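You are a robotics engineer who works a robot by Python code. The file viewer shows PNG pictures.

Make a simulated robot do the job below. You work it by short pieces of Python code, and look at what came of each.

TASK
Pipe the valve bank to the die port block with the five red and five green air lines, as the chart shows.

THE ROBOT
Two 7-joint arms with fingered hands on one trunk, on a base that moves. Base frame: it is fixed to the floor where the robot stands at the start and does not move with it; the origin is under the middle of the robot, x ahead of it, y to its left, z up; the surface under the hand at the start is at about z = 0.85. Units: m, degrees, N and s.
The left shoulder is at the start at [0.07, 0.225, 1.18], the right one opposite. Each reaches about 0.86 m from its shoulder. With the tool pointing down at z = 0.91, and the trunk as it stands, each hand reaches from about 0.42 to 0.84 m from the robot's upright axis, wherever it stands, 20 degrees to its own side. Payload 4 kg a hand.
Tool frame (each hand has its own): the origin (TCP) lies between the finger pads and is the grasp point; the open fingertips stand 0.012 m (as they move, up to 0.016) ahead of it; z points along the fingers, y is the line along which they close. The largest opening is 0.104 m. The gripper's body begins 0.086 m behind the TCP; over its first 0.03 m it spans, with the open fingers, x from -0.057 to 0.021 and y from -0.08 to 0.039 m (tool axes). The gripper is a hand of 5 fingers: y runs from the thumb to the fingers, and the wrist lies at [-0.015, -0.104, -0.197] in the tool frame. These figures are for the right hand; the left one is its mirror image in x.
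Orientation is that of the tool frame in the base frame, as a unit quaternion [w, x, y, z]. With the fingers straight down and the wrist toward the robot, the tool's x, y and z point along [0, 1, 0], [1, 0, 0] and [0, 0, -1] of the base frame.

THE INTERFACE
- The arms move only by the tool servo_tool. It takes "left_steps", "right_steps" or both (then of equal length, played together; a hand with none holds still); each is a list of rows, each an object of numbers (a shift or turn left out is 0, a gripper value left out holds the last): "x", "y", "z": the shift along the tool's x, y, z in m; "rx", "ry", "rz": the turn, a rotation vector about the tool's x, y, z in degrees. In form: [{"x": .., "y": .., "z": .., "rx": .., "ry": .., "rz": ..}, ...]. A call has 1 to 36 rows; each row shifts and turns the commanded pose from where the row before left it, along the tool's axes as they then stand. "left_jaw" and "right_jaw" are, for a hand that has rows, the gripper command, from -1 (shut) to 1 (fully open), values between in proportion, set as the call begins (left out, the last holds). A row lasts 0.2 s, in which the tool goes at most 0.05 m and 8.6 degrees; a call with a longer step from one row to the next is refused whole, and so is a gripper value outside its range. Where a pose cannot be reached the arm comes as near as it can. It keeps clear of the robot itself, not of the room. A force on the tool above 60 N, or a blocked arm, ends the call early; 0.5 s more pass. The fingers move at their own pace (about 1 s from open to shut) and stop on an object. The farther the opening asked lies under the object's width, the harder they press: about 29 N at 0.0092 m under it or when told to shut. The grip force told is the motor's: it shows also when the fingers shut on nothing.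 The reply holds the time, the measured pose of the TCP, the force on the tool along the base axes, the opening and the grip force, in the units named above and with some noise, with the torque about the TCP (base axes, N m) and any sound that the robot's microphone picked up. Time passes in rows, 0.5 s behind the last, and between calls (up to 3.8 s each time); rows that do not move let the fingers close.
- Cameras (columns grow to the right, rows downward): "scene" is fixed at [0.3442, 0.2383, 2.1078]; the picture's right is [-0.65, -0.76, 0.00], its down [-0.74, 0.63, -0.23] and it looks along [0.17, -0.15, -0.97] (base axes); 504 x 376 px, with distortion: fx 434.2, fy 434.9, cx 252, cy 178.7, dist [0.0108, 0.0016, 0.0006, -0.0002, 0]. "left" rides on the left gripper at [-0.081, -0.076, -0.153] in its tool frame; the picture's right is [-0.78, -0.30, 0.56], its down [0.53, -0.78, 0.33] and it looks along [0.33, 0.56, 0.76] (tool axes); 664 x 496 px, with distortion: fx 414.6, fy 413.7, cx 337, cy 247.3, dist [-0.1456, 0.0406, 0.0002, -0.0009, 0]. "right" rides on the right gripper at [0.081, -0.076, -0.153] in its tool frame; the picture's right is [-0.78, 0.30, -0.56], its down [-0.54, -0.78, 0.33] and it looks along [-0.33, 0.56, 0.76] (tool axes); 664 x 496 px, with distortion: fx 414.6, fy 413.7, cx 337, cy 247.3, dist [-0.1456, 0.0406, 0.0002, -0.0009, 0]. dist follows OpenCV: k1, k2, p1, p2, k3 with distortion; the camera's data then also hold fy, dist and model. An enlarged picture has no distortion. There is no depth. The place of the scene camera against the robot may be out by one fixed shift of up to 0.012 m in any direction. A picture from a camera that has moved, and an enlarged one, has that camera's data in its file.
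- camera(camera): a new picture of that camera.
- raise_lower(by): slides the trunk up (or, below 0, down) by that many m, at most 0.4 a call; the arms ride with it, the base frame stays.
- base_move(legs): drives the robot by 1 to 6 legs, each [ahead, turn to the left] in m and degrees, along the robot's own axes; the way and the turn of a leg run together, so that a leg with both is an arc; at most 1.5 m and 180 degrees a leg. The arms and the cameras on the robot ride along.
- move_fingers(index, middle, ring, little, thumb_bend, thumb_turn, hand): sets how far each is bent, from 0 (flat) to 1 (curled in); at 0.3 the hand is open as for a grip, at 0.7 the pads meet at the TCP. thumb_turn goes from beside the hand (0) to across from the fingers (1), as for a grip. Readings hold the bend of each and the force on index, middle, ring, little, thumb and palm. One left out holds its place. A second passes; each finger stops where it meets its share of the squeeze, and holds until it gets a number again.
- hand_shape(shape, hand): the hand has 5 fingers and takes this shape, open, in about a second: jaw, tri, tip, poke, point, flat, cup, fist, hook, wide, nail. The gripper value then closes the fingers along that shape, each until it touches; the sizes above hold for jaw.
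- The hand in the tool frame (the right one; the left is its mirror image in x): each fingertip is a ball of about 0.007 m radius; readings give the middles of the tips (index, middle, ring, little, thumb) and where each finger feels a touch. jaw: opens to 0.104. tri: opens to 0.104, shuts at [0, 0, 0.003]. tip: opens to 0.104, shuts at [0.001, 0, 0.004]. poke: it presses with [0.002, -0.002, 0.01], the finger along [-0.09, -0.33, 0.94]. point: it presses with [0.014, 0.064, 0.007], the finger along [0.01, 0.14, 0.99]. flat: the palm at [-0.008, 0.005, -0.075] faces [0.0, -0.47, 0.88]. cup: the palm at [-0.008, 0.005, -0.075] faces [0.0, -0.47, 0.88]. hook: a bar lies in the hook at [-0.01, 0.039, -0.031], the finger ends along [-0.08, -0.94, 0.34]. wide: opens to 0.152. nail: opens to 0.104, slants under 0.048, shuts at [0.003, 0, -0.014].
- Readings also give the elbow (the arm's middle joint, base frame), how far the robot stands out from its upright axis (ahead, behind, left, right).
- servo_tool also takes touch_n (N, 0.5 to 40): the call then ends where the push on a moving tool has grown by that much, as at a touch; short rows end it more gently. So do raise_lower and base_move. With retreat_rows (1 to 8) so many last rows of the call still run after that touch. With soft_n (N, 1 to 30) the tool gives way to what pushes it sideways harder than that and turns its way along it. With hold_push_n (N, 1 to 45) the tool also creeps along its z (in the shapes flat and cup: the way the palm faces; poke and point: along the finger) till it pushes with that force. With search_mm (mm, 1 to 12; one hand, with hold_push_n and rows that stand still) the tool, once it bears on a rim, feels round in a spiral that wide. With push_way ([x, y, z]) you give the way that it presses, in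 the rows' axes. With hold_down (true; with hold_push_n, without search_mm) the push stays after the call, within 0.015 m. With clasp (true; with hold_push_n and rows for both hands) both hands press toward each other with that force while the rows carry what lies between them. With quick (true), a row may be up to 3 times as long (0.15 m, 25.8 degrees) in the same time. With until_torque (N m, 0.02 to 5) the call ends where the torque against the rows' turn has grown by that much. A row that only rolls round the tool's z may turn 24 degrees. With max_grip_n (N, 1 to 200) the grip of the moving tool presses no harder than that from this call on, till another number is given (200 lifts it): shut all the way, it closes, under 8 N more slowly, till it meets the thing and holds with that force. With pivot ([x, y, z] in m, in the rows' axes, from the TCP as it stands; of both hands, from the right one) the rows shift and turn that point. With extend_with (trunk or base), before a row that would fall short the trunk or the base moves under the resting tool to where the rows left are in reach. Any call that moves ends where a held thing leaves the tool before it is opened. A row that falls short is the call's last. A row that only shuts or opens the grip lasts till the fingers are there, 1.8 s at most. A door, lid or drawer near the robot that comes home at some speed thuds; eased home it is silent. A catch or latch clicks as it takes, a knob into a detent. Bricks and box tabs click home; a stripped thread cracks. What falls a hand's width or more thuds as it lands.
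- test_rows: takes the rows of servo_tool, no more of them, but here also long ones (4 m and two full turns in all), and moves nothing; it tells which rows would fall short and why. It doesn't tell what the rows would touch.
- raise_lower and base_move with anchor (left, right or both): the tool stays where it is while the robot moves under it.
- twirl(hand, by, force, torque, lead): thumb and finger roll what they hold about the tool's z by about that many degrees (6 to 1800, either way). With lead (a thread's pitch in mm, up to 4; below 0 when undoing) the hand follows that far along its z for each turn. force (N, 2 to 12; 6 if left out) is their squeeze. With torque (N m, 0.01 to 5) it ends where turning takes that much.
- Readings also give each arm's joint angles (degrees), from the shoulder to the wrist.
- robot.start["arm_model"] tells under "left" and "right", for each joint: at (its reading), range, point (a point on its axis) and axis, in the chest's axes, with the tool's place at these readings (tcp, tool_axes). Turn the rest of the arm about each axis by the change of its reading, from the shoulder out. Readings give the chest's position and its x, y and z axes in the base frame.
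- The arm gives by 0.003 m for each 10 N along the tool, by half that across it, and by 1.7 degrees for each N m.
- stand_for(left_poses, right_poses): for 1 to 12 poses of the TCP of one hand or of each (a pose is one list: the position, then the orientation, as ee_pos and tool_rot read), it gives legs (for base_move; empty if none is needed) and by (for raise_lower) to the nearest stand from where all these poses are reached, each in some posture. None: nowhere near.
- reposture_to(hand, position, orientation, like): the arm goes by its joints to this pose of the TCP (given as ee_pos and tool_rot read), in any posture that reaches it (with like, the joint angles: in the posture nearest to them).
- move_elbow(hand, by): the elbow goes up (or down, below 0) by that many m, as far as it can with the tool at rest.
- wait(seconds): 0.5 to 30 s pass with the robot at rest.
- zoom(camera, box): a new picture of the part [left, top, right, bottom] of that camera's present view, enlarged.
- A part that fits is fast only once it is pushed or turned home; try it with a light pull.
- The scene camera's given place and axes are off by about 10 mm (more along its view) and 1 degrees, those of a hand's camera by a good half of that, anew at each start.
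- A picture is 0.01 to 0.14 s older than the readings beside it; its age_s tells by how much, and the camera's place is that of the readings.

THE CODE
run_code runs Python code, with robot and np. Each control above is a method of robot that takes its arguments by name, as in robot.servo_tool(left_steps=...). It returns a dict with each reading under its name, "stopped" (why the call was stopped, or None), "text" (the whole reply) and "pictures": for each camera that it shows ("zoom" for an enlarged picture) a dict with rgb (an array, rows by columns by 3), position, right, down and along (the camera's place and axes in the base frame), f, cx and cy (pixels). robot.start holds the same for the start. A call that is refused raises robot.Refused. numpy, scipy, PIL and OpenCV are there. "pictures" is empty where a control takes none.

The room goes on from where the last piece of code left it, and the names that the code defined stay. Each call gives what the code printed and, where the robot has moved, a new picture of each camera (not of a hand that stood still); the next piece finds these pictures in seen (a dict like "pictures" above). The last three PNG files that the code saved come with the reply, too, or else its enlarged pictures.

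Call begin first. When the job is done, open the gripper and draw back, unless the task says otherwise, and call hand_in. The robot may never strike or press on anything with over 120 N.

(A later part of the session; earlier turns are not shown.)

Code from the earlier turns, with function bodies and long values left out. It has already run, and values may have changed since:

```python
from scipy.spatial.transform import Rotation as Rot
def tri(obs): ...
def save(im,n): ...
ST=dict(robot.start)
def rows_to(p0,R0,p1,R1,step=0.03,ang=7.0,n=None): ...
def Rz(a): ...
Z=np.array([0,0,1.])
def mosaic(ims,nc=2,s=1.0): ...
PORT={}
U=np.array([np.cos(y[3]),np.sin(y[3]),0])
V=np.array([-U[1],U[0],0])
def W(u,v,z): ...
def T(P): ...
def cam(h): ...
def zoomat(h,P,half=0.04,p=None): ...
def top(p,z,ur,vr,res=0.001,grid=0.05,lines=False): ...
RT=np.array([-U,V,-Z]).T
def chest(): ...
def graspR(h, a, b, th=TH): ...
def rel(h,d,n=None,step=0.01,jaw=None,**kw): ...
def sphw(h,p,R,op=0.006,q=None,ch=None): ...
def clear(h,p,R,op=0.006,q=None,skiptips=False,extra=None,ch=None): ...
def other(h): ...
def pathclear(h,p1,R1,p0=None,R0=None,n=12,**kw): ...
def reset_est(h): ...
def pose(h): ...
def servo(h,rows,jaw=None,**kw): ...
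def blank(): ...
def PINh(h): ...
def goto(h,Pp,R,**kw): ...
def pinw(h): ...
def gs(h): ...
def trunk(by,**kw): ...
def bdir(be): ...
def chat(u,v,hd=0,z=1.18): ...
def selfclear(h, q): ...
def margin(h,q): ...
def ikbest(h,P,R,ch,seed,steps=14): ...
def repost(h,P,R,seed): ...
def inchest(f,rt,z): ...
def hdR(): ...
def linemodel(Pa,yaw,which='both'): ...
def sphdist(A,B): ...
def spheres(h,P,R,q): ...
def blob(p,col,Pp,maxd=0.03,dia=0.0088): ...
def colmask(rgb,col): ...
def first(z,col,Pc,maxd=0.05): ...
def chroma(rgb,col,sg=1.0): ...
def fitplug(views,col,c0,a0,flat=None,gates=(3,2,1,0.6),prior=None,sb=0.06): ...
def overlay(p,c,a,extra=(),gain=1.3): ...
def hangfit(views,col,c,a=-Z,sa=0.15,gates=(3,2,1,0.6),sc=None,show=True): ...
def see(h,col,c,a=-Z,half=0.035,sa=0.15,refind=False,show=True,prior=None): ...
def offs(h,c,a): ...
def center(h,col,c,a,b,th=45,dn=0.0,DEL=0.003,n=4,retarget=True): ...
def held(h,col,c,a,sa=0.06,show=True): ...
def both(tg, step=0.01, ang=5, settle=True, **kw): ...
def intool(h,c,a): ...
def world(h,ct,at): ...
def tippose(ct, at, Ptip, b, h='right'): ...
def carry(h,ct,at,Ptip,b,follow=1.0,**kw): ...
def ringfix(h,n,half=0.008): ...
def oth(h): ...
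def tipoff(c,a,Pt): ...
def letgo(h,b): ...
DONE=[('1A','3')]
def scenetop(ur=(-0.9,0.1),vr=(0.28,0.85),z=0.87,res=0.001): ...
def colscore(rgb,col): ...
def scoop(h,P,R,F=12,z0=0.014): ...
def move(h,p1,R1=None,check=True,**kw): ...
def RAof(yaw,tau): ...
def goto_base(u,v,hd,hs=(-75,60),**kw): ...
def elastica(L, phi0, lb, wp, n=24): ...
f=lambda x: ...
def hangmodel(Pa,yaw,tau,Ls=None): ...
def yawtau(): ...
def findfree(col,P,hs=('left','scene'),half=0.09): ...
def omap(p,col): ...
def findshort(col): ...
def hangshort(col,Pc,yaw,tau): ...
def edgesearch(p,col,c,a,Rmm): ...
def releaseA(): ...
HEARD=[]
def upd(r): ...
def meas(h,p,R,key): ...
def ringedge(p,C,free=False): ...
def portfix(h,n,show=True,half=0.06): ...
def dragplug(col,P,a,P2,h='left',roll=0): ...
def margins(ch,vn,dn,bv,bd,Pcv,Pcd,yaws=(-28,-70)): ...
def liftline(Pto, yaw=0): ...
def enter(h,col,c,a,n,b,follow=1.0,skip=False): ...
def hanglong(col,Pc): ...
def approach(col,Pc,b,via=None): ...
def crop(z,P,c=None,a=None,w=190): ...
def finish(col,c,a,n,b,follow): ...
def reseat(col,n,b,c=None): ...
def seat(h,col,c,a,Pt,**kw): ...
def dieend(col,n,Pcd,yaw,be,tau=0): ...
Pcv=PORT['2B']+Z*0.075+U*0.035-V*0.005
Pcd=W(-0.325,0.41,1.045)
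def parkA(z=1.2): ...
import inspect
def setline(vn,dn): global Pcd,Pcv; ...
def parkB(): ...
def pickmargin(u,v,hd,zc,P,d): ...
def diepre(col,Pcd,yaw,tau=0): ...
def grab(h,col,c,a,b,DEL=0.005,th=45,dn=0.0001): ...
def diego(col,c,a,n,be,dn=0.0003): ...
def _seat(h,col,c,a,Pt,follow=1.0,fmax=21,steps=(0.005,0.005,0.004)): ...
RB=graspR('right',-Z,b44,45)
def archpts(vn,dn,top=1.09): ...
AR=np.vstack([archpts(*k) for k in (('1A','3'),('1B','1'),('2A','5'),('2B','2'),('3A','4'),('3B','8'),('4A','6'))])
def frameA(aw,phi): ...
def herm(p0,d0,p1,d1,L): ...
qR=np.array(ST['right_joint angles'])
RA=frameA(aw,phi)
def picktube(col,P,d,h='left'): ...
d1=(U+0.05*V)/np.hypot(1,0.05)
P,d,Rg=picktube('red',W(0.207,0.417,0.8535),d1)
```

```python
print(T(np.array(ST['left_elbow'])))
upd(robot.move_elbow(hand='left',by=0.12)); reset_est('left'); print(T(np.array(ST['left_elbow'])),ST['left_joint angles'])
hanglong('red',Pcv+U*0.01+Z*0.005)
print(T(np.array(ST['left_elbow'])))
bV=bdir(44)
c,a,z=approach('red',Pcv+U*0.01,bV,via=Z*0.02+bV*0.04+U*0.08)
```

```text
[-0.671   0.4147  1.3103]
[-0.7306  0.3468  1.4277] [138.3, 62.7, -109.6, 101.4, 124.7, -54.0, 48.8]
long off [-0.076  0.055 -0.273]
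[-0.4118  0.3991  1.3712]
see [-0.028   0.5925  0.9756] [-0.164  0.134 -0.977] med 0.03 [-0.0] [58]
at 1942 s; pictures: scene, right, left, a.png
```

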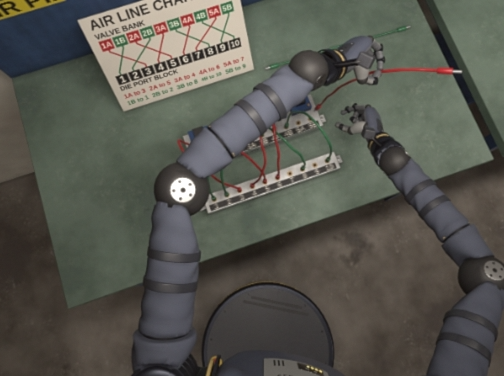

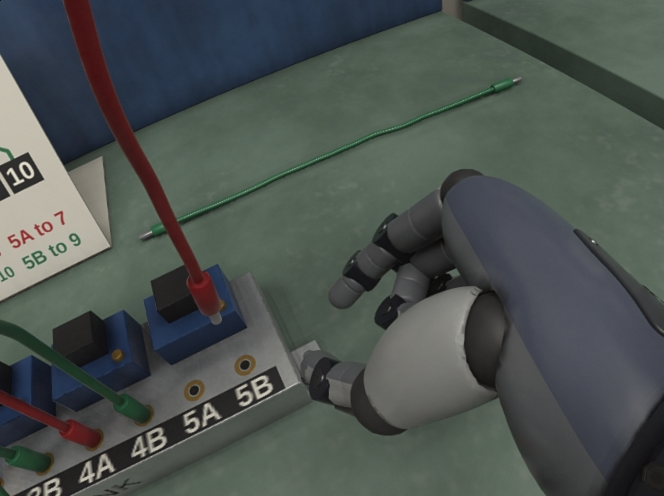

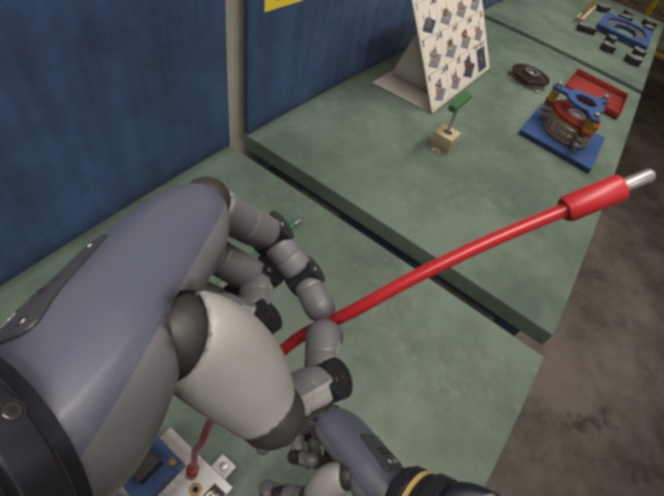

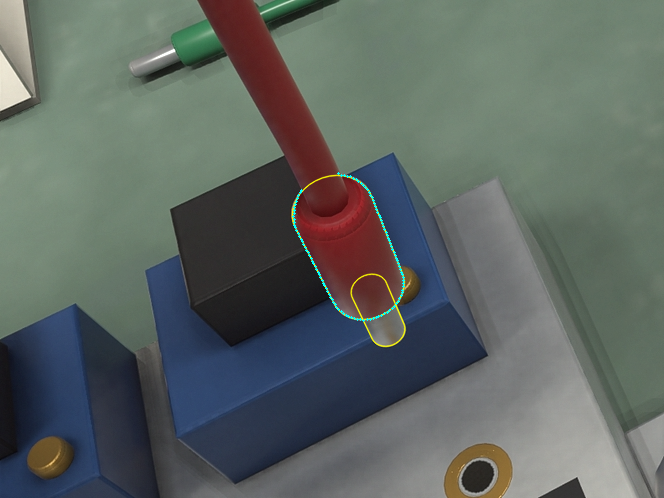

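```python
c,a,z=grab('right','red',c,a,bV,DEL=0.006)
bV=bdir(51)
finish('red',c,a,'5A',bV,1.0); print(HEARD[-2:])
```

```text
see [-0.0273  0.5934  0.9756] [-0.168  0.138 -0.976] med 0.02 [0.0] [58]
offs [ 2.65 -0.75  6.28] (0.03468827748715864, [-0.0], [44])
offs [-1.31 -0.13  7.04] (0.04565227178776882, [-0.0], [44])
offs [-0.85  0.57  5.78] (0.0417185979760845, [-0.0], [48])
offs [0.18 0.35 4.88] (0.033851536669012396, [-0.0], [46])
held t 1948.7 w 0.0074 F 5.9 offs [1.18 1.3  3.97] th 45.9 a [-0.166  0.121 -0.979] 0.04 [32] [[0.0011, 0.011, 0.0045], [0.0002, -0.0103, 0.003]]
held t 1950.8 w 0.0075 F 6.0 offs [1.19 1.26 3.59] th 42.9 a [-0.031  0.041 -0.999] 0.02 [34] [[0.0011, 0.011, 0.0045], [0.0002, -0.0103, 0.003]]
rings [('4B', 180, [1.4, -0.6]), ('5A', 156, [1.4, -0.7]), ('5B', 360, [1.2, -0.5])]
 aim [0.  0.8 4.2] ring True th 41.6 [1.1 1.2 3.3]
 aim [-0.2 -0.9  3.1] ring True th 40.3 [1.1 1.1 3.2]
 aim [-1.   1.3  3. ] ring True th 39.5 [1.  1.1 3. ]
touch
tip-port [ 0.7  0.3 -4.8] [ 0.01 -0.01 -1.  ] [-0.8, -0.6, 1.7]
  >> heard: snap
push [(3.6, 0.9), (6.8, 1.4), (10.8, 2.1), (11.9, 1.7), (12.6, 0.8), (10.6, 0.9), (13.3, 0.9)] snap True pinch z 0.9062
pull [(5.0, 2.9), (0.0, 2.0), (-0.3, 1.8), (-0.1, 1.2), (0.1, 1.3), (-0.5, 0.8)] pinch z 0.9074
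last push 4.1
[(1849.7, 'snap'), (1964.3, 'snap')]
at 1979 s; pictures: scene, right, left, a.png
```

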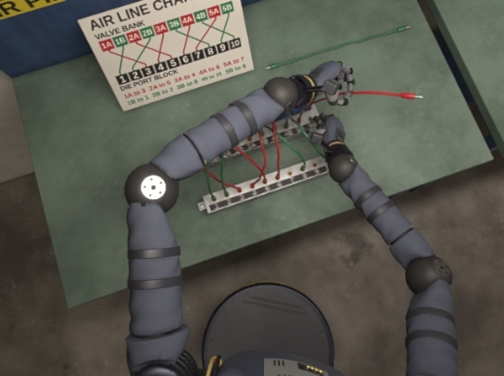

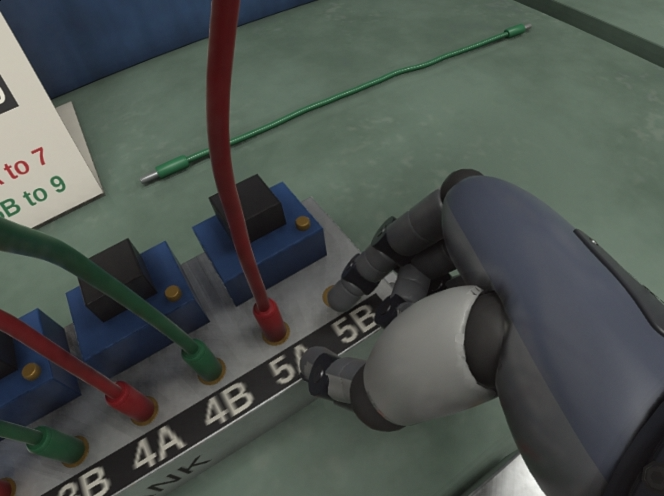

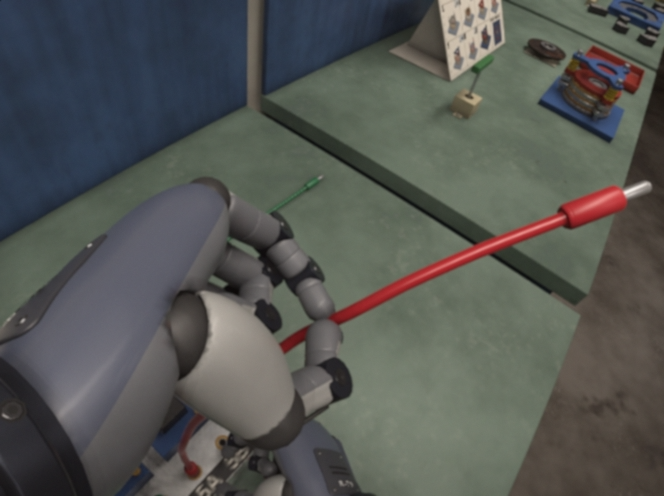

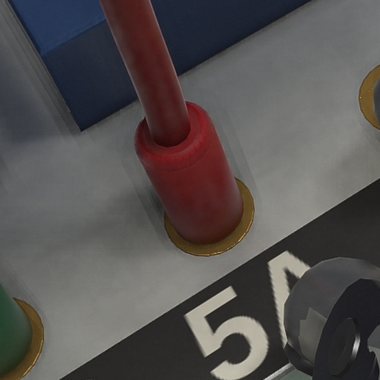

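```python
rel('right',bV*0.03+U*0.04+Z*0.01,step=0.015); rel('right',bV*0.03+Z*0.03+U*0.04,step=0.02); DONE.append('5A')
goto('right',W(0.20,0.30,1.02),RB,jaw=-0.55)
AR=np.vstack([AR,archpts('4B','10')]); V0=PORT['5A']+Z*0.028
goto('left',W(-0.015,0.525,1.15),RAof(-50,20),step=0.012,ang=4)
goto('left',W(-0.015,0.50,1.12),RAof(-65,0),step=0.012,ang=4)
PA=W(-0.008,0.428,1.068)
p0,R0=pinw('left'),pose('left')[1]; rv=Rot.from_matrix(R0.T@RA).as_rotvec()
for t in (0,0.25,0.5,0.75,1):
    P_=p0+(PA-p0)*t; R_=R0@Rot.from_rotvec(rv*t).as_matrix(); Cw,r,N=sphw('left',P_-R_@PINh('left'),R_)
    print(t,round(np.linalg.norm(P_-V0),3),round(herm(V0,Z,P_,R_[:,0],0.267)[0]),(np.linalg.norm(Cw[:,None]-AR[None],axis=2)-r[:,None]).min().round(3))
goto('left',PA,RA,step=0.008,ang=3); upd(robot.wait(seconds=1)); gs('left')
P0=PA+U*0.035-V*0.05-Z*0.11
zl=zoomat('left',P0,0.07); zs=zoomat('scene',P0,0.07); save(mosaic([overlay(zl,None,None,[P0]),overlay(zs,None,None,[P0])],2,1.0),'a.png')
```

```text
0 0.231 14 0.028
0.25 0.228 15 0.025
0.5 0.228 15 0.026
0.75 0.23 17 0.029
1 0.234 22 0.034
left t 1994.7 w 0.0 F 16.6 f [0.0, 1.5, -0.3] touch []
at 1995 s; pictures: scene, right, left, a.png
```

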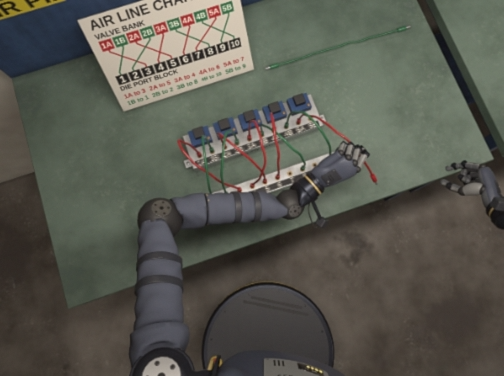

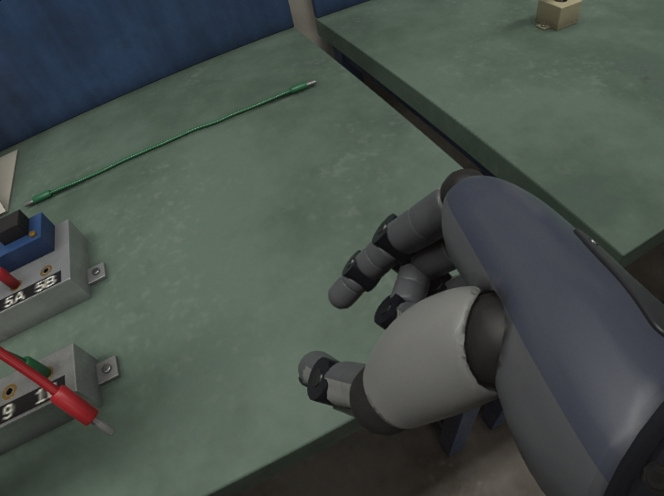

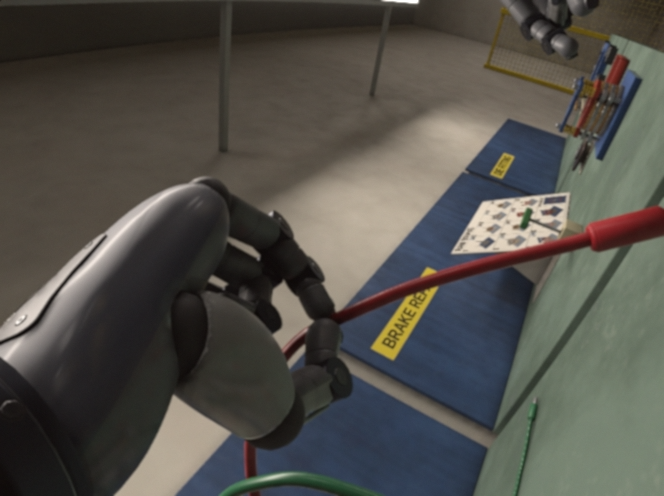

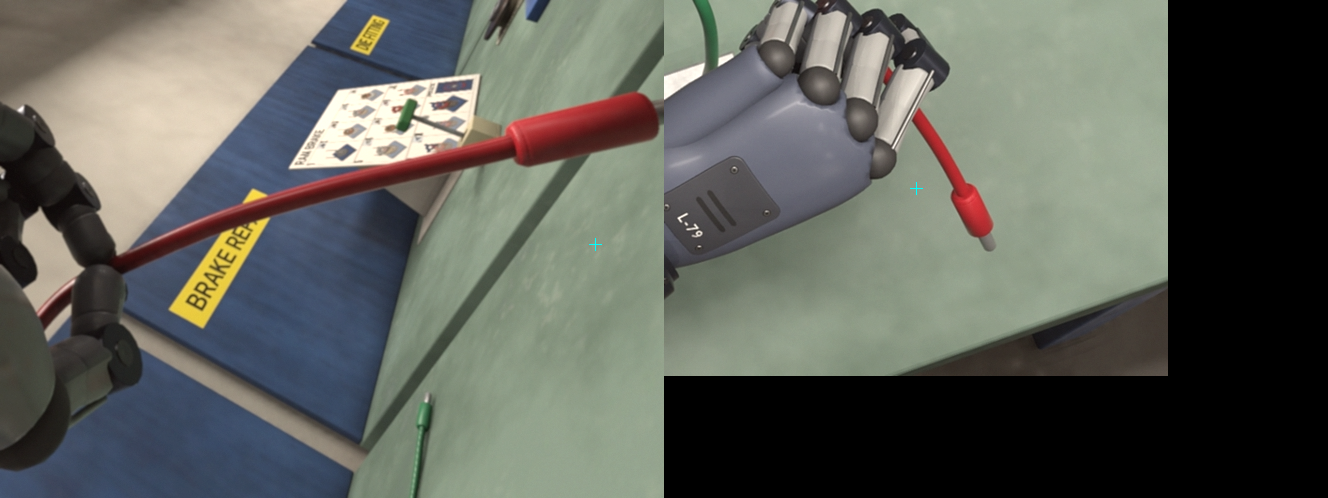

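```python
r1,e1=tri([(zs,(963-664,192)),(zl,(516,144))]); r2,e2=tri([(zs,(981-664,229)),(zl,(650,114))]); print(T(r1),T(r2),e1,e2)
c=(r1+r2)/2; a=(r2-r1)/np.linalg.norm(r2-r1)
c,a,info=fitplug([zl],'red',c,a,prior=lambda cc,aa,c0=c,a0=a: np.r_[(aa-a0)/0.2,(cc-c0)/0.005]); print(T(c),T(a),info)
for be in (0,10,20,30):
    RB_=graspR('right',a,bdir(be),45); pb=c-a*0.006-RB_@PINh('right'); qb,m=ikbest('right',pb,RB_,chest(),qR,steps=6)
    print(be,round(m),None if qb is None else (qb.round(0),clear('right',pb,RB_,op=0.02,q=qb,extra=other('right'))))
b10=bdir(10); RB_=graspR('right',a,b10,45); bp=b10-a*(a@b10); bp/=np.linalg.norm(bp)
P1=c+bp*0.07
print(pathclear('right',P1+bp*0.05-RB_@PINh('right'),RB_))
goto('right',P1+bp*0.05,RB_,step=0.015,jaw=-0.55); goto('right',P1,RB_,step=0.012); upd(robot.wait(seconds=0.5))
c,a,z=see('right','red',c,a,sa=0.3,half=0.05); save(overlay(z,c,a),'a.png')
```

```text
[0.0382 0.3664 0.9813] [0.0467 0.3511 0.9593] [0.0001, 0.0001] [0.0002, 0.0002]
[0.0448 0.3599 0.9701] [ 0.3658 -0.5028 -0.7832] (0.05518770389315654, [-0.1], [86])
0 44 (array([ 81.,  26., -97.,  54., 110., -71.,   6.]), (0.0473, 'cam', 'extra'))
10 49 (array([ 82.,  32., -98.,  66., 102., -64.,  20.]), (0.0414, 'cam', 'extra'))
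20 53 (array([ 79.,  36., -92.,  77.,  86., -62.,  37.]), (0.0324, 'cam', 'extra'))
30 54 (array([ 79.,  39., -93.,  86.,  72., -60.,  56.]), (0.0208, 'cam', 'extra'))
(0.1427, 'thumb', 'extra', 1.0)
see [0.0416 0.3579 0.9627] [ 0.306 -0.536 -0.787] med 0.04 [-0.01] [62]
at 1999 s; pictures: scene, right, a.png
```

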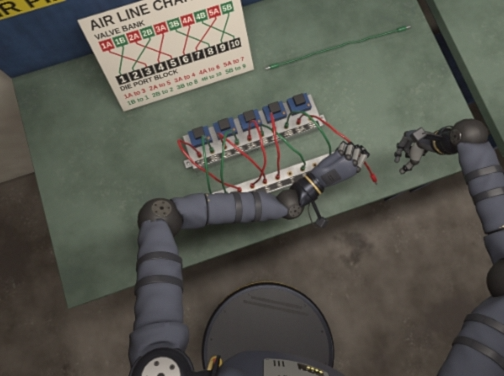

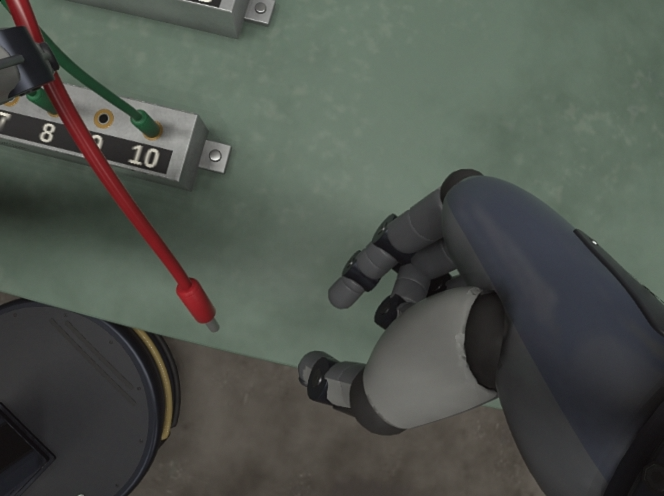

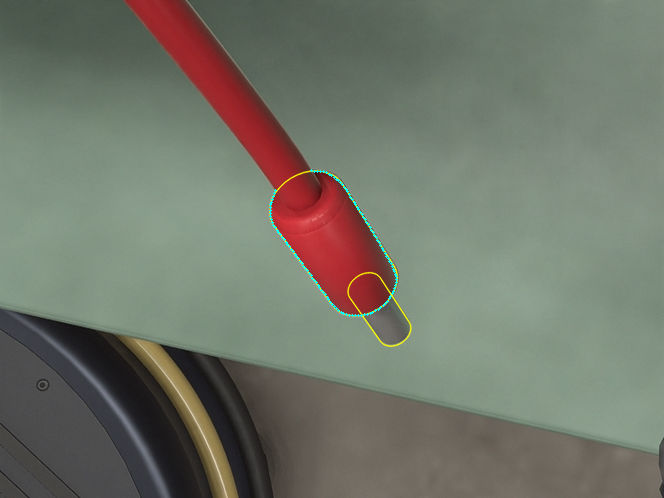

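```python
c,a,z=grab('right','red',c,a,b10,DEL=0.007,dn=0.0003,th=41); gs('right')
servo('left',[{}]*3,jaw=-0.25); zA=pose('left')[1][:,2]
rel('left',-zA*0.06,step=0.012); rel('left',-zA*0.03+Z*0.08-U*0.03,step=0.02)
goto('left',W(-0.27,0.42,1.27),RAof(-45,0),step=0.02,ang=5)
c,a,z=held('right','red',c,a); ct,at=intool('right',c,a)
carry('right',ct,at,W(-0.01,0.39,0.99),bdir(45),follow=0,step=0.012,ang=4)
c,a,z=held('right','red',*world('right',ct,at)); save(overlay(z,c,a),'b.png')
```

```text
see [0.0441 0.3573 0.9637] [ 0.303 -0.531 -0.791] med 0.03 [-0.01] [56]
offs [1.46 0.72 7.63] (0.047783501395969596, [-0.01], [48])
offs [0.06 0.68 7.57] (0.04212771997869347, [-0.01], [47])
held t 2004.8 w 0.0082 F 6.2 offs [-1.64  0.99  4.27] th 40.5 a [ 0.293 -0.558 -0.776] 0.06 [33] [[0.0015, 0.0102, 0.0041], [-0.0003, -0.012, 0.0026]]
see [0.0439 0.3576 0.9627] [ 0.305 -0.538 -0.786] med 0.04 [-0.01] [46]
offs [-0.57 -1.26  6.01] (0.14375838656009882, [-0.0], [50])
offs [1.74 0.21 8.53] (0.07717703925627123, [-0.01], [49])
offs [0.65 0.86 6.81] (0.04636140149562882, [-0.0], [47])
offs [ 0.87 -0.26  5.87] (0.04791443074520678, [-0.01], [46])
held t 2012.9 w 0.0046 F 6.3 offs [ 1.12 -0.2   3.48] th 40.5 a [ 0.295 -0.546 -0.784] 0.06 [34] [[0.0005, 0.0093, 0.0049], [0.0002, -0.0132, 0.0031]]
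right t 2012.9 w 0.0046 F 6.3 f [0.5, -0.2, 0.1] touch [[0.0007, 0.0055, 0.0053], [0.0013, -0.0061, 0.0039]]
held t 2021.2 w 0.0046 F 6.0 offs [ 0.98 -0.26  2.68] th 40.5 a [ 0.297 -0.539 -0.788] 0.06 [34] [[0.0005, 0.0093, 0.0049], [-0.0001, -0.0126, 0.0031]]
held t 2024.3 w 0.0046 F 5.7 offs [ 1.43 -0.07  2.  ] th 44.8 a [ 0.049 -0.05  -0.998] 0.06 [34] [[0.0005, 0.0093, 0.0049], [0.0007, -0.0119, 0.0027]]
at 2024 s; pictures: scene, right, left, a.png, b.png
```

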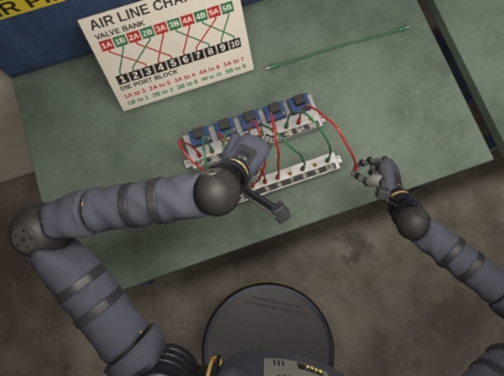

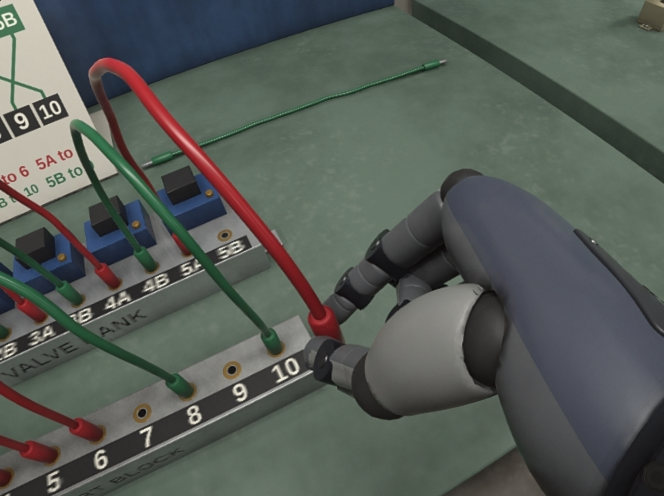

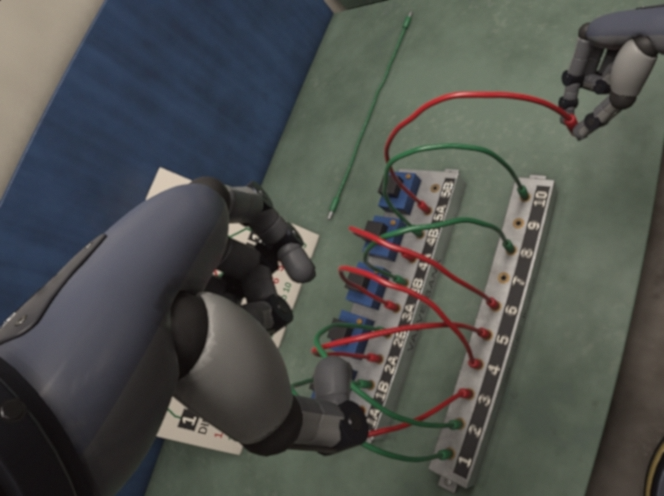

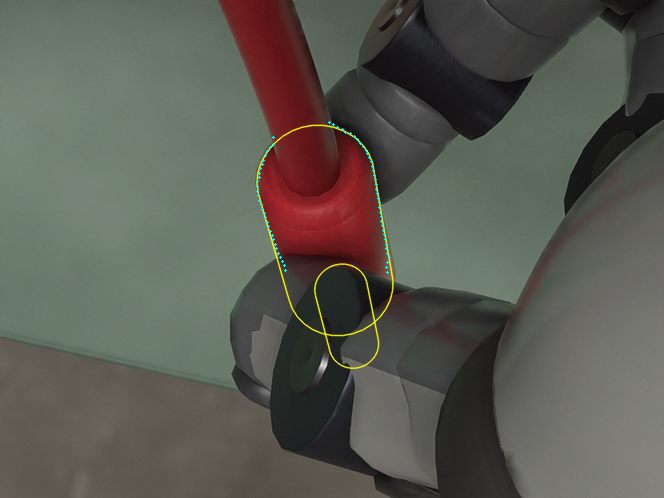

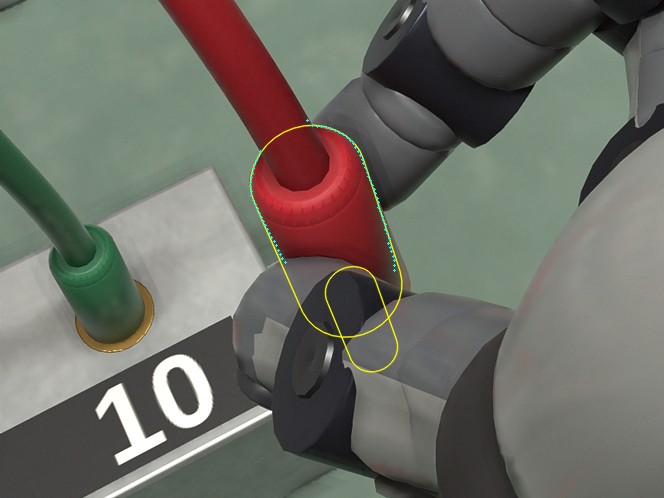

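```python
for Pt_,be in ((W(-0.08,0.40,0.995),62),(W(-0.14,0.41,0.98),78),(PORT['7']+bdir(88)*0.033+Z*0.04,88)):
    ct,at=intool('right',c,a); carry('right',ct,at,Pt_,bdir(be),follow=0,step=0.01,ang=3)
    c,a,z=held('right','red',*world('right',ct,at)); gs('right')
    if abs(offs('right',c,a)[0])>2.5: break
save(overlay(z,c,a),'b.png'); bD=bdir(88)
```

```text
held t 2026.4 w 0.0047 F 6.1 offs [ 1.44 -0.36  1.46] th 46.9 a [ 0.016 -0.032 -0.999] 0.08 [36] [[0.0005, 0.0093, 0.0049], [0.0007, -0.0119, 0.0027]]
right t 2026.4 w 0.0047 F 6.1 f [-0.6, 0.5, 0.3] touch [[0.0011, 0.005, 0.0045], [0.0014, -0.0073, 0.0035]]
held t 2028.2 w 0.0041 F 6.6 offs [ 1.76 -0.4   1.71] th 48.2 a [ 0.025 -0.026 -0.999] 0.11 [35] [[0.0011, 0.0101, 0.005], [-0.0005, -0.0122, 0.0035]]
right t 2028.2 w 0.0041 F 6.6 f [-0.1, 0.1, -0.2] touch [[0.0018, 0.0053, 0.005], [0.0015, -0.007, 0.0032]]
held t 2030.5 w 0.0042 F 3.3 offs [ 1.86 -0.81  1.7 ] th 49.8 a [-0.01  -0.025 -1.   ] 0.06 [34] [[0.0014, 0.0094, 0.0045], [0.0009, -0.0132, 0.0043]]
right t 2030.5 w 0.0042 F 3.3 f [0.0, 0.5, -0.3] touch [[0.0005, 0.0037, 0.0053], [0.0022, -0.0069, 0.005]]
at 2031 s; pictures: scene, right, b.png
```

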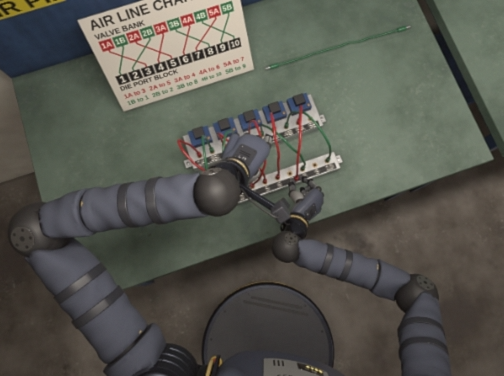

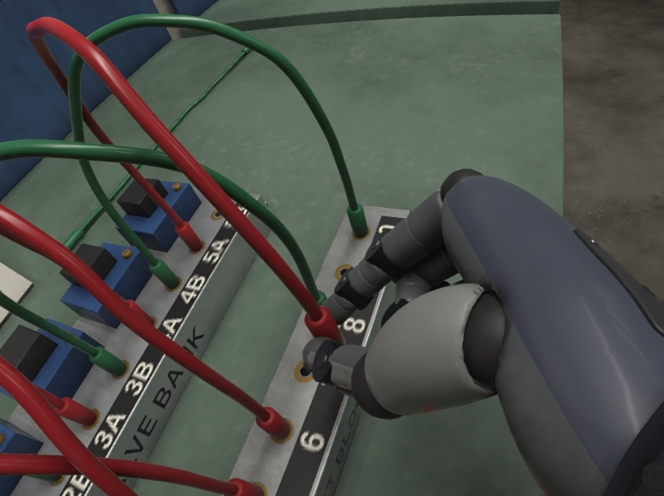

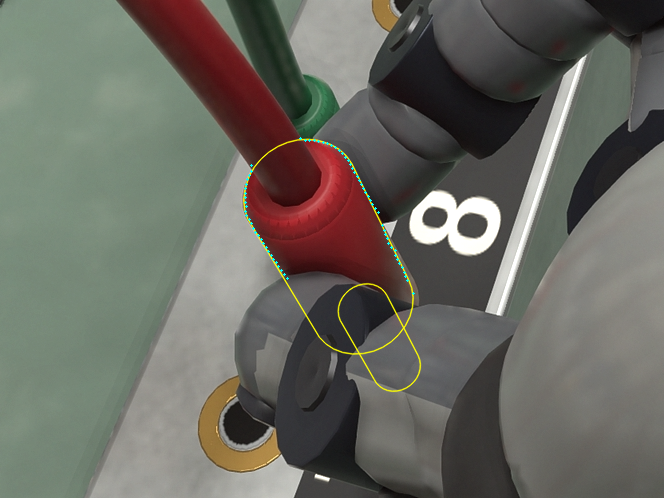

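```python
src=inspect.getsource(enter).replace("z['info'][0]>0.1 ","z['info'][0]>0.15 "); exec(src)
c,a,Pt,z=enter('right','red',c,a,'7',bD,follow=0)
print(offs('right',c,a)); gs('right'); save(overlay(z,c,a),'a.png')
```

```text
held t 2031.7 w 0.0054 F 3.1 offs [ 1.4 -0.8  1.6] th 50.9 a [-0.005 -0.019 -1.   ] 0.03 [35] [[0.0004, 0.0096, 0.0043], [0.0009, -0.0132, 0.0043]]
rings []
rings [('7', 360, [0.4, -0.1])]
 aim [2.1 2.2 4.1] ring True th 47.7 [ 1.3 -0.3  1.6]
 aim [-0.6  0.6  3. ] ring True th 47.5 [ 1.3 -0.3  1.7]
 aim [-0.2  0.1  3. ] ring True th 47.5 [ 1.3 -0.3  1.7]
touch
tip-port [ 0.9  0.7 -4.6] [-0.    0.01 -1.  ] [-0.7, -0.1, 1.5]
[ 1.4446 -0.2107  1.1633]
right t 2037.0 w 0.0058 F 3.8 f [-0.7, -0.1, 1.5] touch [[0.0022, 0.0049, 0.005], [0.0021, -0.0075, 0.0047]]
at 2037 s; pictures: scene, right, a.png
```

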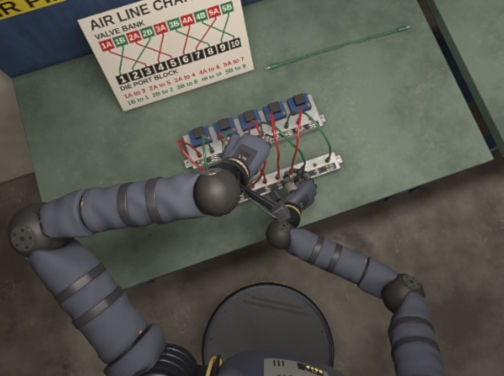

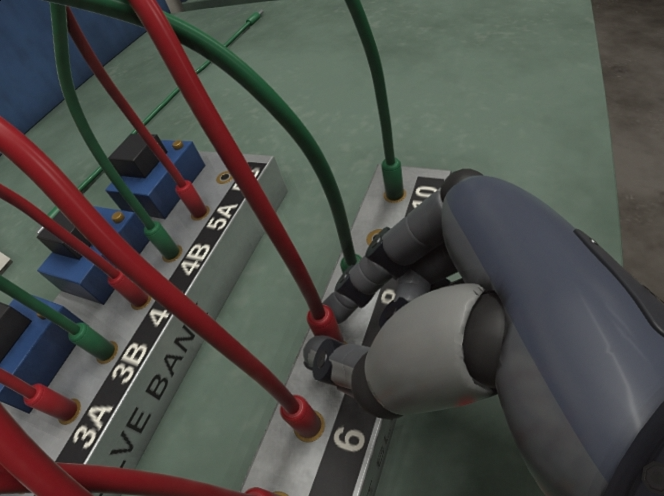

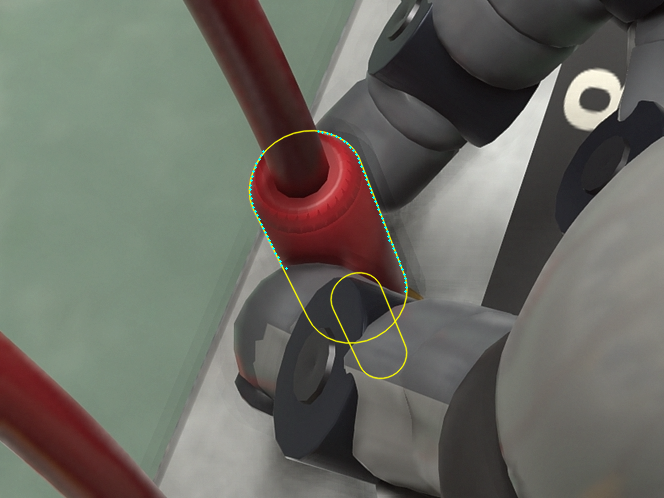

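```python
p0,R0=pose('right'); servo('right',rows_to(p0,R0,p0-Z*0.003,R0,0.0015)+[{}]); reset_est('right'); gs('right')
servo('right',[{}]*3,jaw=-1,max_grip_n=12); gs('right')
c,a,z=held('right','red',c-Z*0.002,a); print(tipoff(c,a,Pt)); save(overlay(z,c,a),'a.png')
```

```text
right t 2038.3 w 0.0048 F 5.4 f [-0.3, -1.1, 2.1] touch [[0.0013, 0.0051, 0.0052], [0.0022, -0.0072, 0.0035]]
right t 2039.0 w 0.0044 F 11.8 f [0.0, -0.5, 3.2] touch [[0.0003, 0.0056, 0.0051], [0.0027, -0.0075, 0.0044]]
held t 2039.0 w 0.0044 F 11.8 offs [ 1.76 -0.14  1.25] th 46.9 a [-0.007  0.007 -1.   ] 0.03 [35] [[0.0018, 0.0085, 0.0037], [0.0013, -0.0112, 0.0021]]
[ 0.4707  0.7507 -5.879 ]
at 2039 s; pictures: scene, a.png
```

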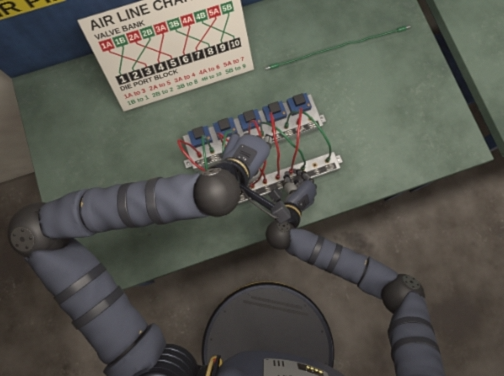

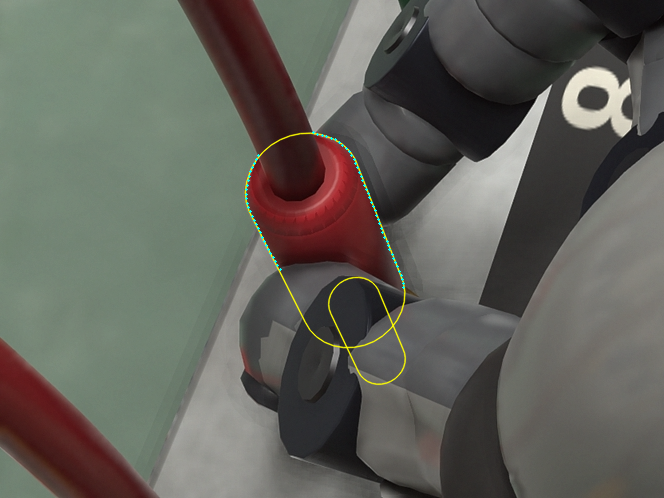

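```python
seat('right','red',c,a,Pt,follow=0,steps=(0.004,0.004,0.003)); letgo('right',bD)
z=zoomat('right',PORT['7']+Z*0.012,0.05); save(crop(z,PORT['7']+Z*0.01),'a.png')
rel('right',bD*0.06+Z*0.05,step=0.02); DONE.append('7'); print(HEARD[-3:])
```

```text
>> heard: snap
push [(3.6, 0.4), (7.9, 1.2), (10.2, 1.1), (13.3, 0.6), (11.4, 0.3), (12.9, 0.7)] snap True pinch z 0.9033
pull [(1.7, 1.6), (-1.0, 0.3)] pinch z 0.9052
last push 6.4
[(1849.7, 'snap'), (1964.3, 'snap'), (2044.3, 'snap')]
at 2055 s; pictures: scene, right, a.png
```

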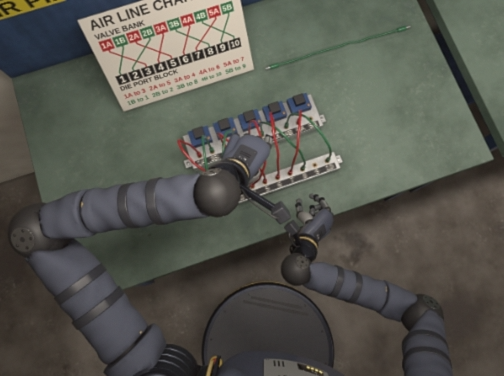

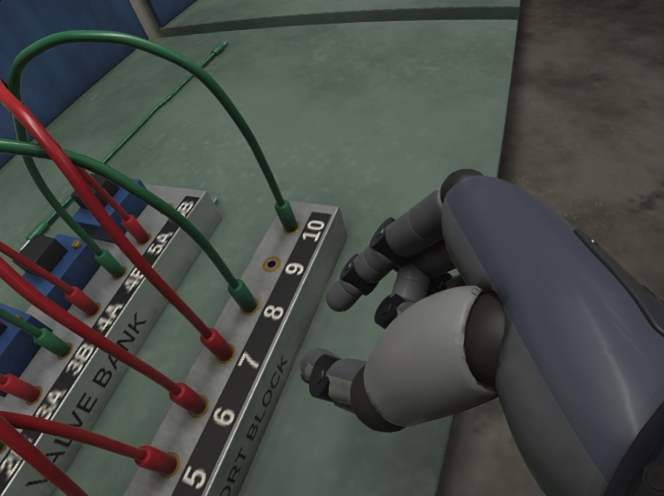

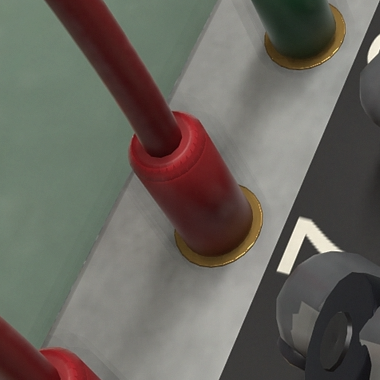

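```python
parkB(); parkA(1.27)
P1=W(0.22,0.796,0.8535); d1=U
for (u,v,hd) in ((0.28,-0.03,-38),(0.28,-0.03,-45),(0.22,-0.03,-45)):
    print(u,v,hd,[pickmargin(u,v,hd,zc,P1,d1) for zc in (1.2,1.25,1.31)])
goto_base(0.27,-0.035,-40)
goto('left',W(0.26,0.55,1.2),Rz(-20)@RT,jaw=-0.6)
trunk(1.25-ST['chest position'][2],anchor='left')
print(T(np.array(ST['left_elbow'])),T(pinw('right')))
goto('left',W(0.2,0.77,1.02),RT); print(T(np.array(ST['left_elbow'])))
pl=cam('left'); save(top(pl,0.855,(0.05,0.45),(0.7,0.9),0.0005,0.05),'a.png')
```

```text
0.28 -0.03 -38 [[65, 54], [59, 59], [48, 64]]
0.28 -0.03 -45 [[68, 56], [65, 61], [54, 67]]
0.22 -0.03 -45 [[64, 53], [62, 58], [52, 63]]
[[-0.2, 0.0], [0.0, -44.55], [0.78, 0.0], [0.0, 35.0]]
base [  0.26   -0.039 -39.79 ] 
[-0.0805  0.41    1.2751] [0.8119 0.1558 1.1214]
[-0.0339  0.4431  1.2485]
at 2076 s; pictures: scene, right, left, a.png
```

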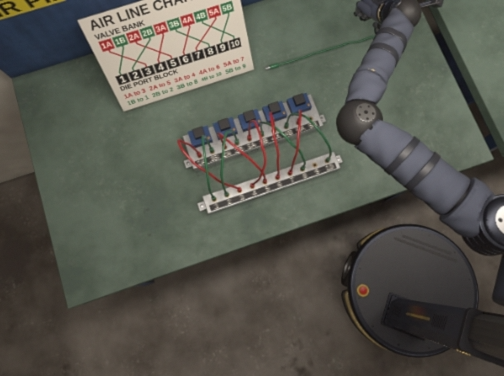

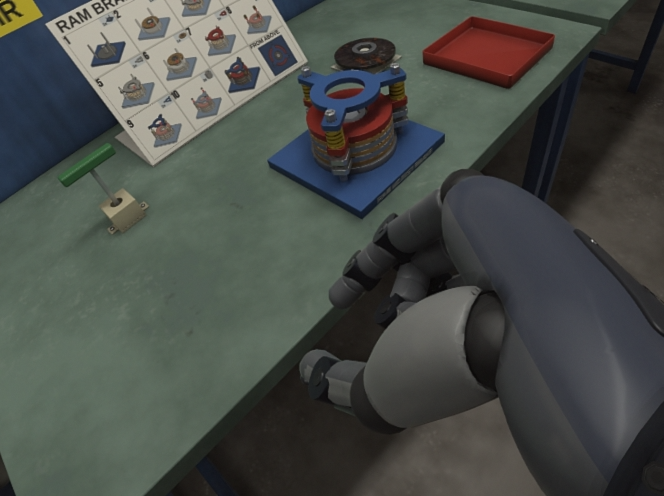

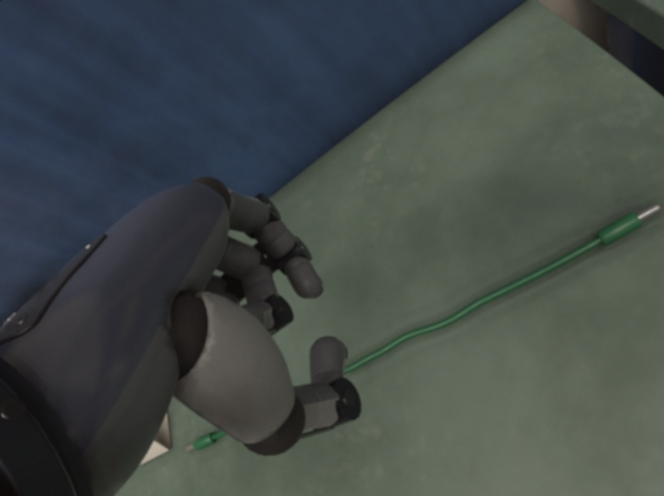

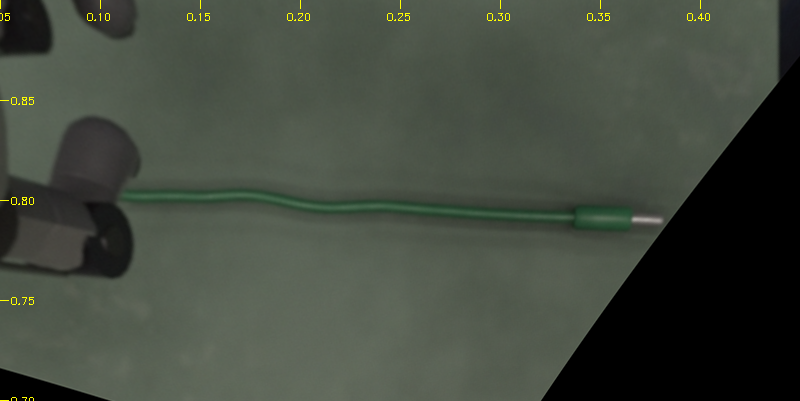

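```python
P,d,Rg=picktube('green',W(0.221,0.7965,0.8535),d1); print(T(np.array(ST['left_elbow'])))
```

```text
tube [0.221  0.7966] [ 1.    -0.006] width 0.0065
clear (-0.0022, 'index', 'table')
touch
down [[0.2233, 0.8162, 0.857], [0.2224, 0.7808, 0.8589]] [-0.6, 0.2, 1.1] [[-0.0061, 0.0139, -0.0066], None, None, None, None]
left t 2084.4 w 0.0 F 12.0 f [0.6, 0.5, 2.1] touch [[-0.0077, 0.0081, -0.0057]]
left t 2087.1 w 0.0 F 12.5 f [-0.2, -0.9, -0.9] touch []
[0.0147 0.4636 1.2185]
at 2087 s; pictures: scene, left, 3048_zoom.png
```

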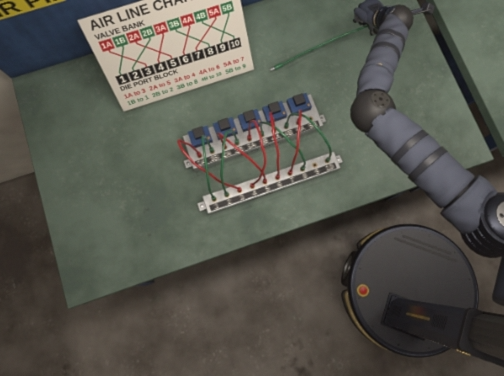

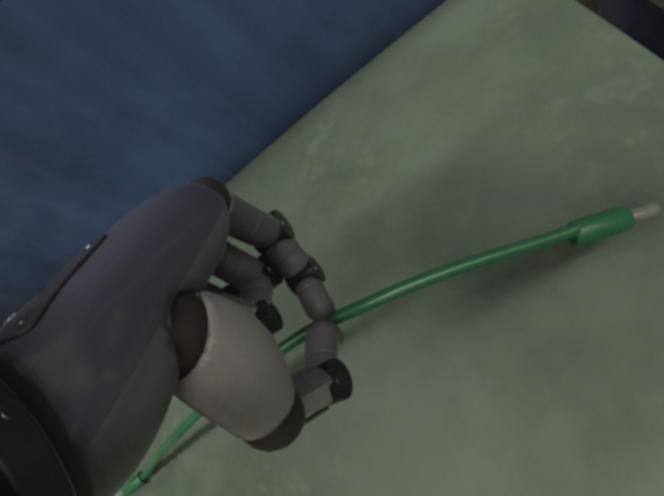

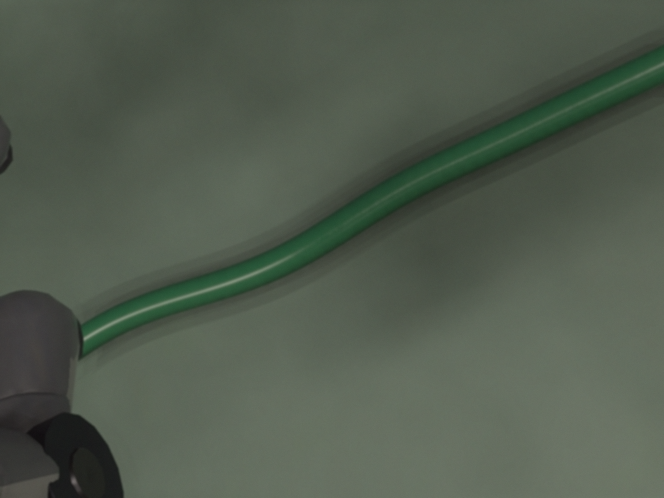

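```python
goto('left',W(0.24,0.78,1.06),Rg,step=0.015)
goto('left',W(0.25,0.74,1.20),RAof(-15,5),step=0.02)
trunk(1.31-ST['chest position'][2],anchor='left')
goto('left',W(0.32,0.60,1.30),RAof(-38,10),step=0.02)
goto('left',W(0.40,0.50,1.42),RAof(-45,45),step=0.015,ang=4); servo('left',[{}]*3,jaw=-1,max_grip_n=16); gs('left')
setline('5B','9')
for u in (-0.38,-0.35,-0.32):
    for hd in (-27,-31):
        print(u,hd,margins(chat(u,-0.07,hd,1.31),'5B','9',50,90,Pcv+U*0.01,Pcd,(-36,-85)))
goto_base(-0.35,-0.07,-30)
print(T(pinw('left')),T(pinw('right')),yawtau(),T(np.array(ST['left_elbow'])),ST['left_joint angles'])
upd(robot.wait(seconds=3)); blank()
```

```text
left t 2100.6 w 0.0 F 16.0 f [-0.3, -0.8, 0.4] touch []
-0.38 -27 [ 34  43  31  30  26  15 -99  39]
-0.38 -31 [ 26  35  35  28  25  26 -99  46]
-0.35 -27 [ 33  42  29  26  21  26 -99  45]
-0.35 -31 [25 35 33 24 21 34 23 51]
-0.32 -27 [31 40 28 24 18 33 23 50]
-0.32 -31 [24 33 31 22 18 41 33 57]
[[0.0, -35.2], [-0.73, 0.0], [0.0, 45.0], [0.18, 0.0]]
base [ -0.355  -0.069 -30.082] 
[-0.3097  0.4822  1.4211] [0.1566 0.2153 1.1831] (np.float64(-35.51147388049145), np.float64(45.139726726973585)) [-0.7077  0.3681  1.3525] [104.5, 68.7, -66.2, 100.3, 114.0, -70.1, 49.0]
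at 2114 s; pictures: scene, right, left
```

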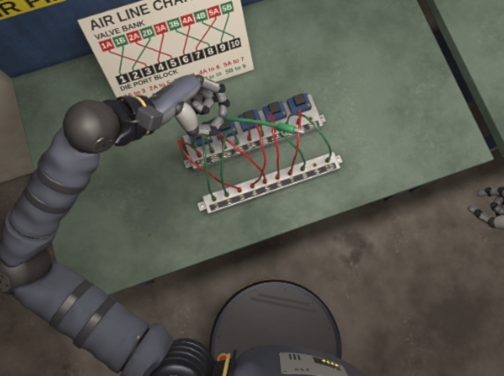

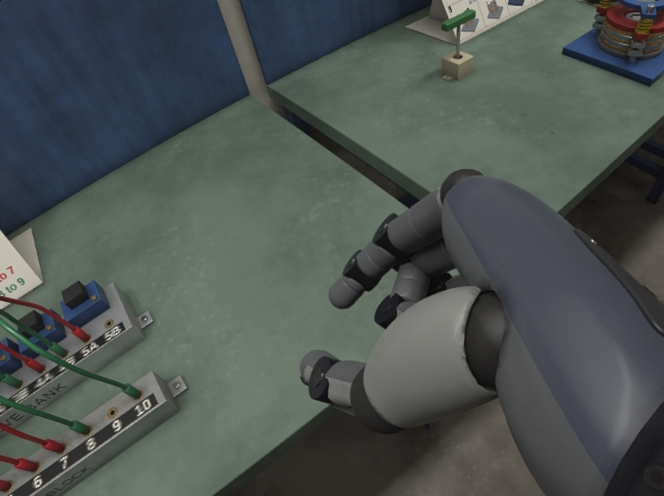

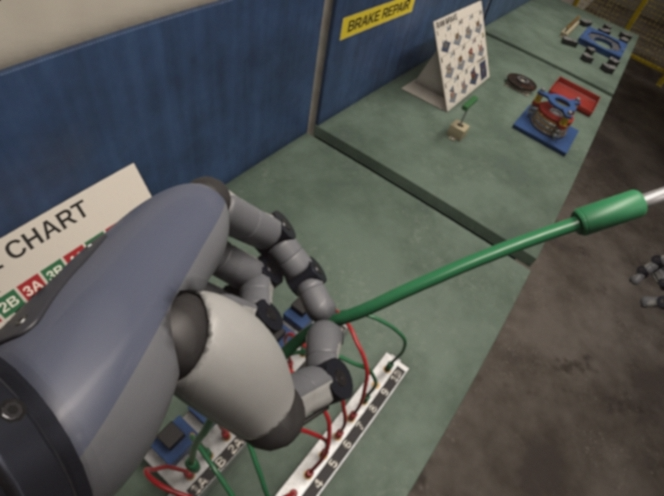

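```python
upd(robot.move_elbow(hand='left',by=0.06)); reset_est('left')
off=W(-0.072,0.053,-0.273); p,R=pose('left'); d=Pcv-(pinw('left')+off)
move('left',p+d*[1,1,0],R,step=0.012); upd(robot.wait(seconds=1))
p,R=pose('left'); move('left',p+Z*d[2],R,step=0.012)
bV=bdir(44)
c,a,z=approach('green',Pcv,bV,via=Z*0.02+bV*0.04+U*0.08)
```

```text
see [0.0039 0.6002 0.9653] [-0.012  0.034 -0.999] med 0.03 [-0.01] [59]
at 2133 s; pictures: scene, right, left, a.png
```

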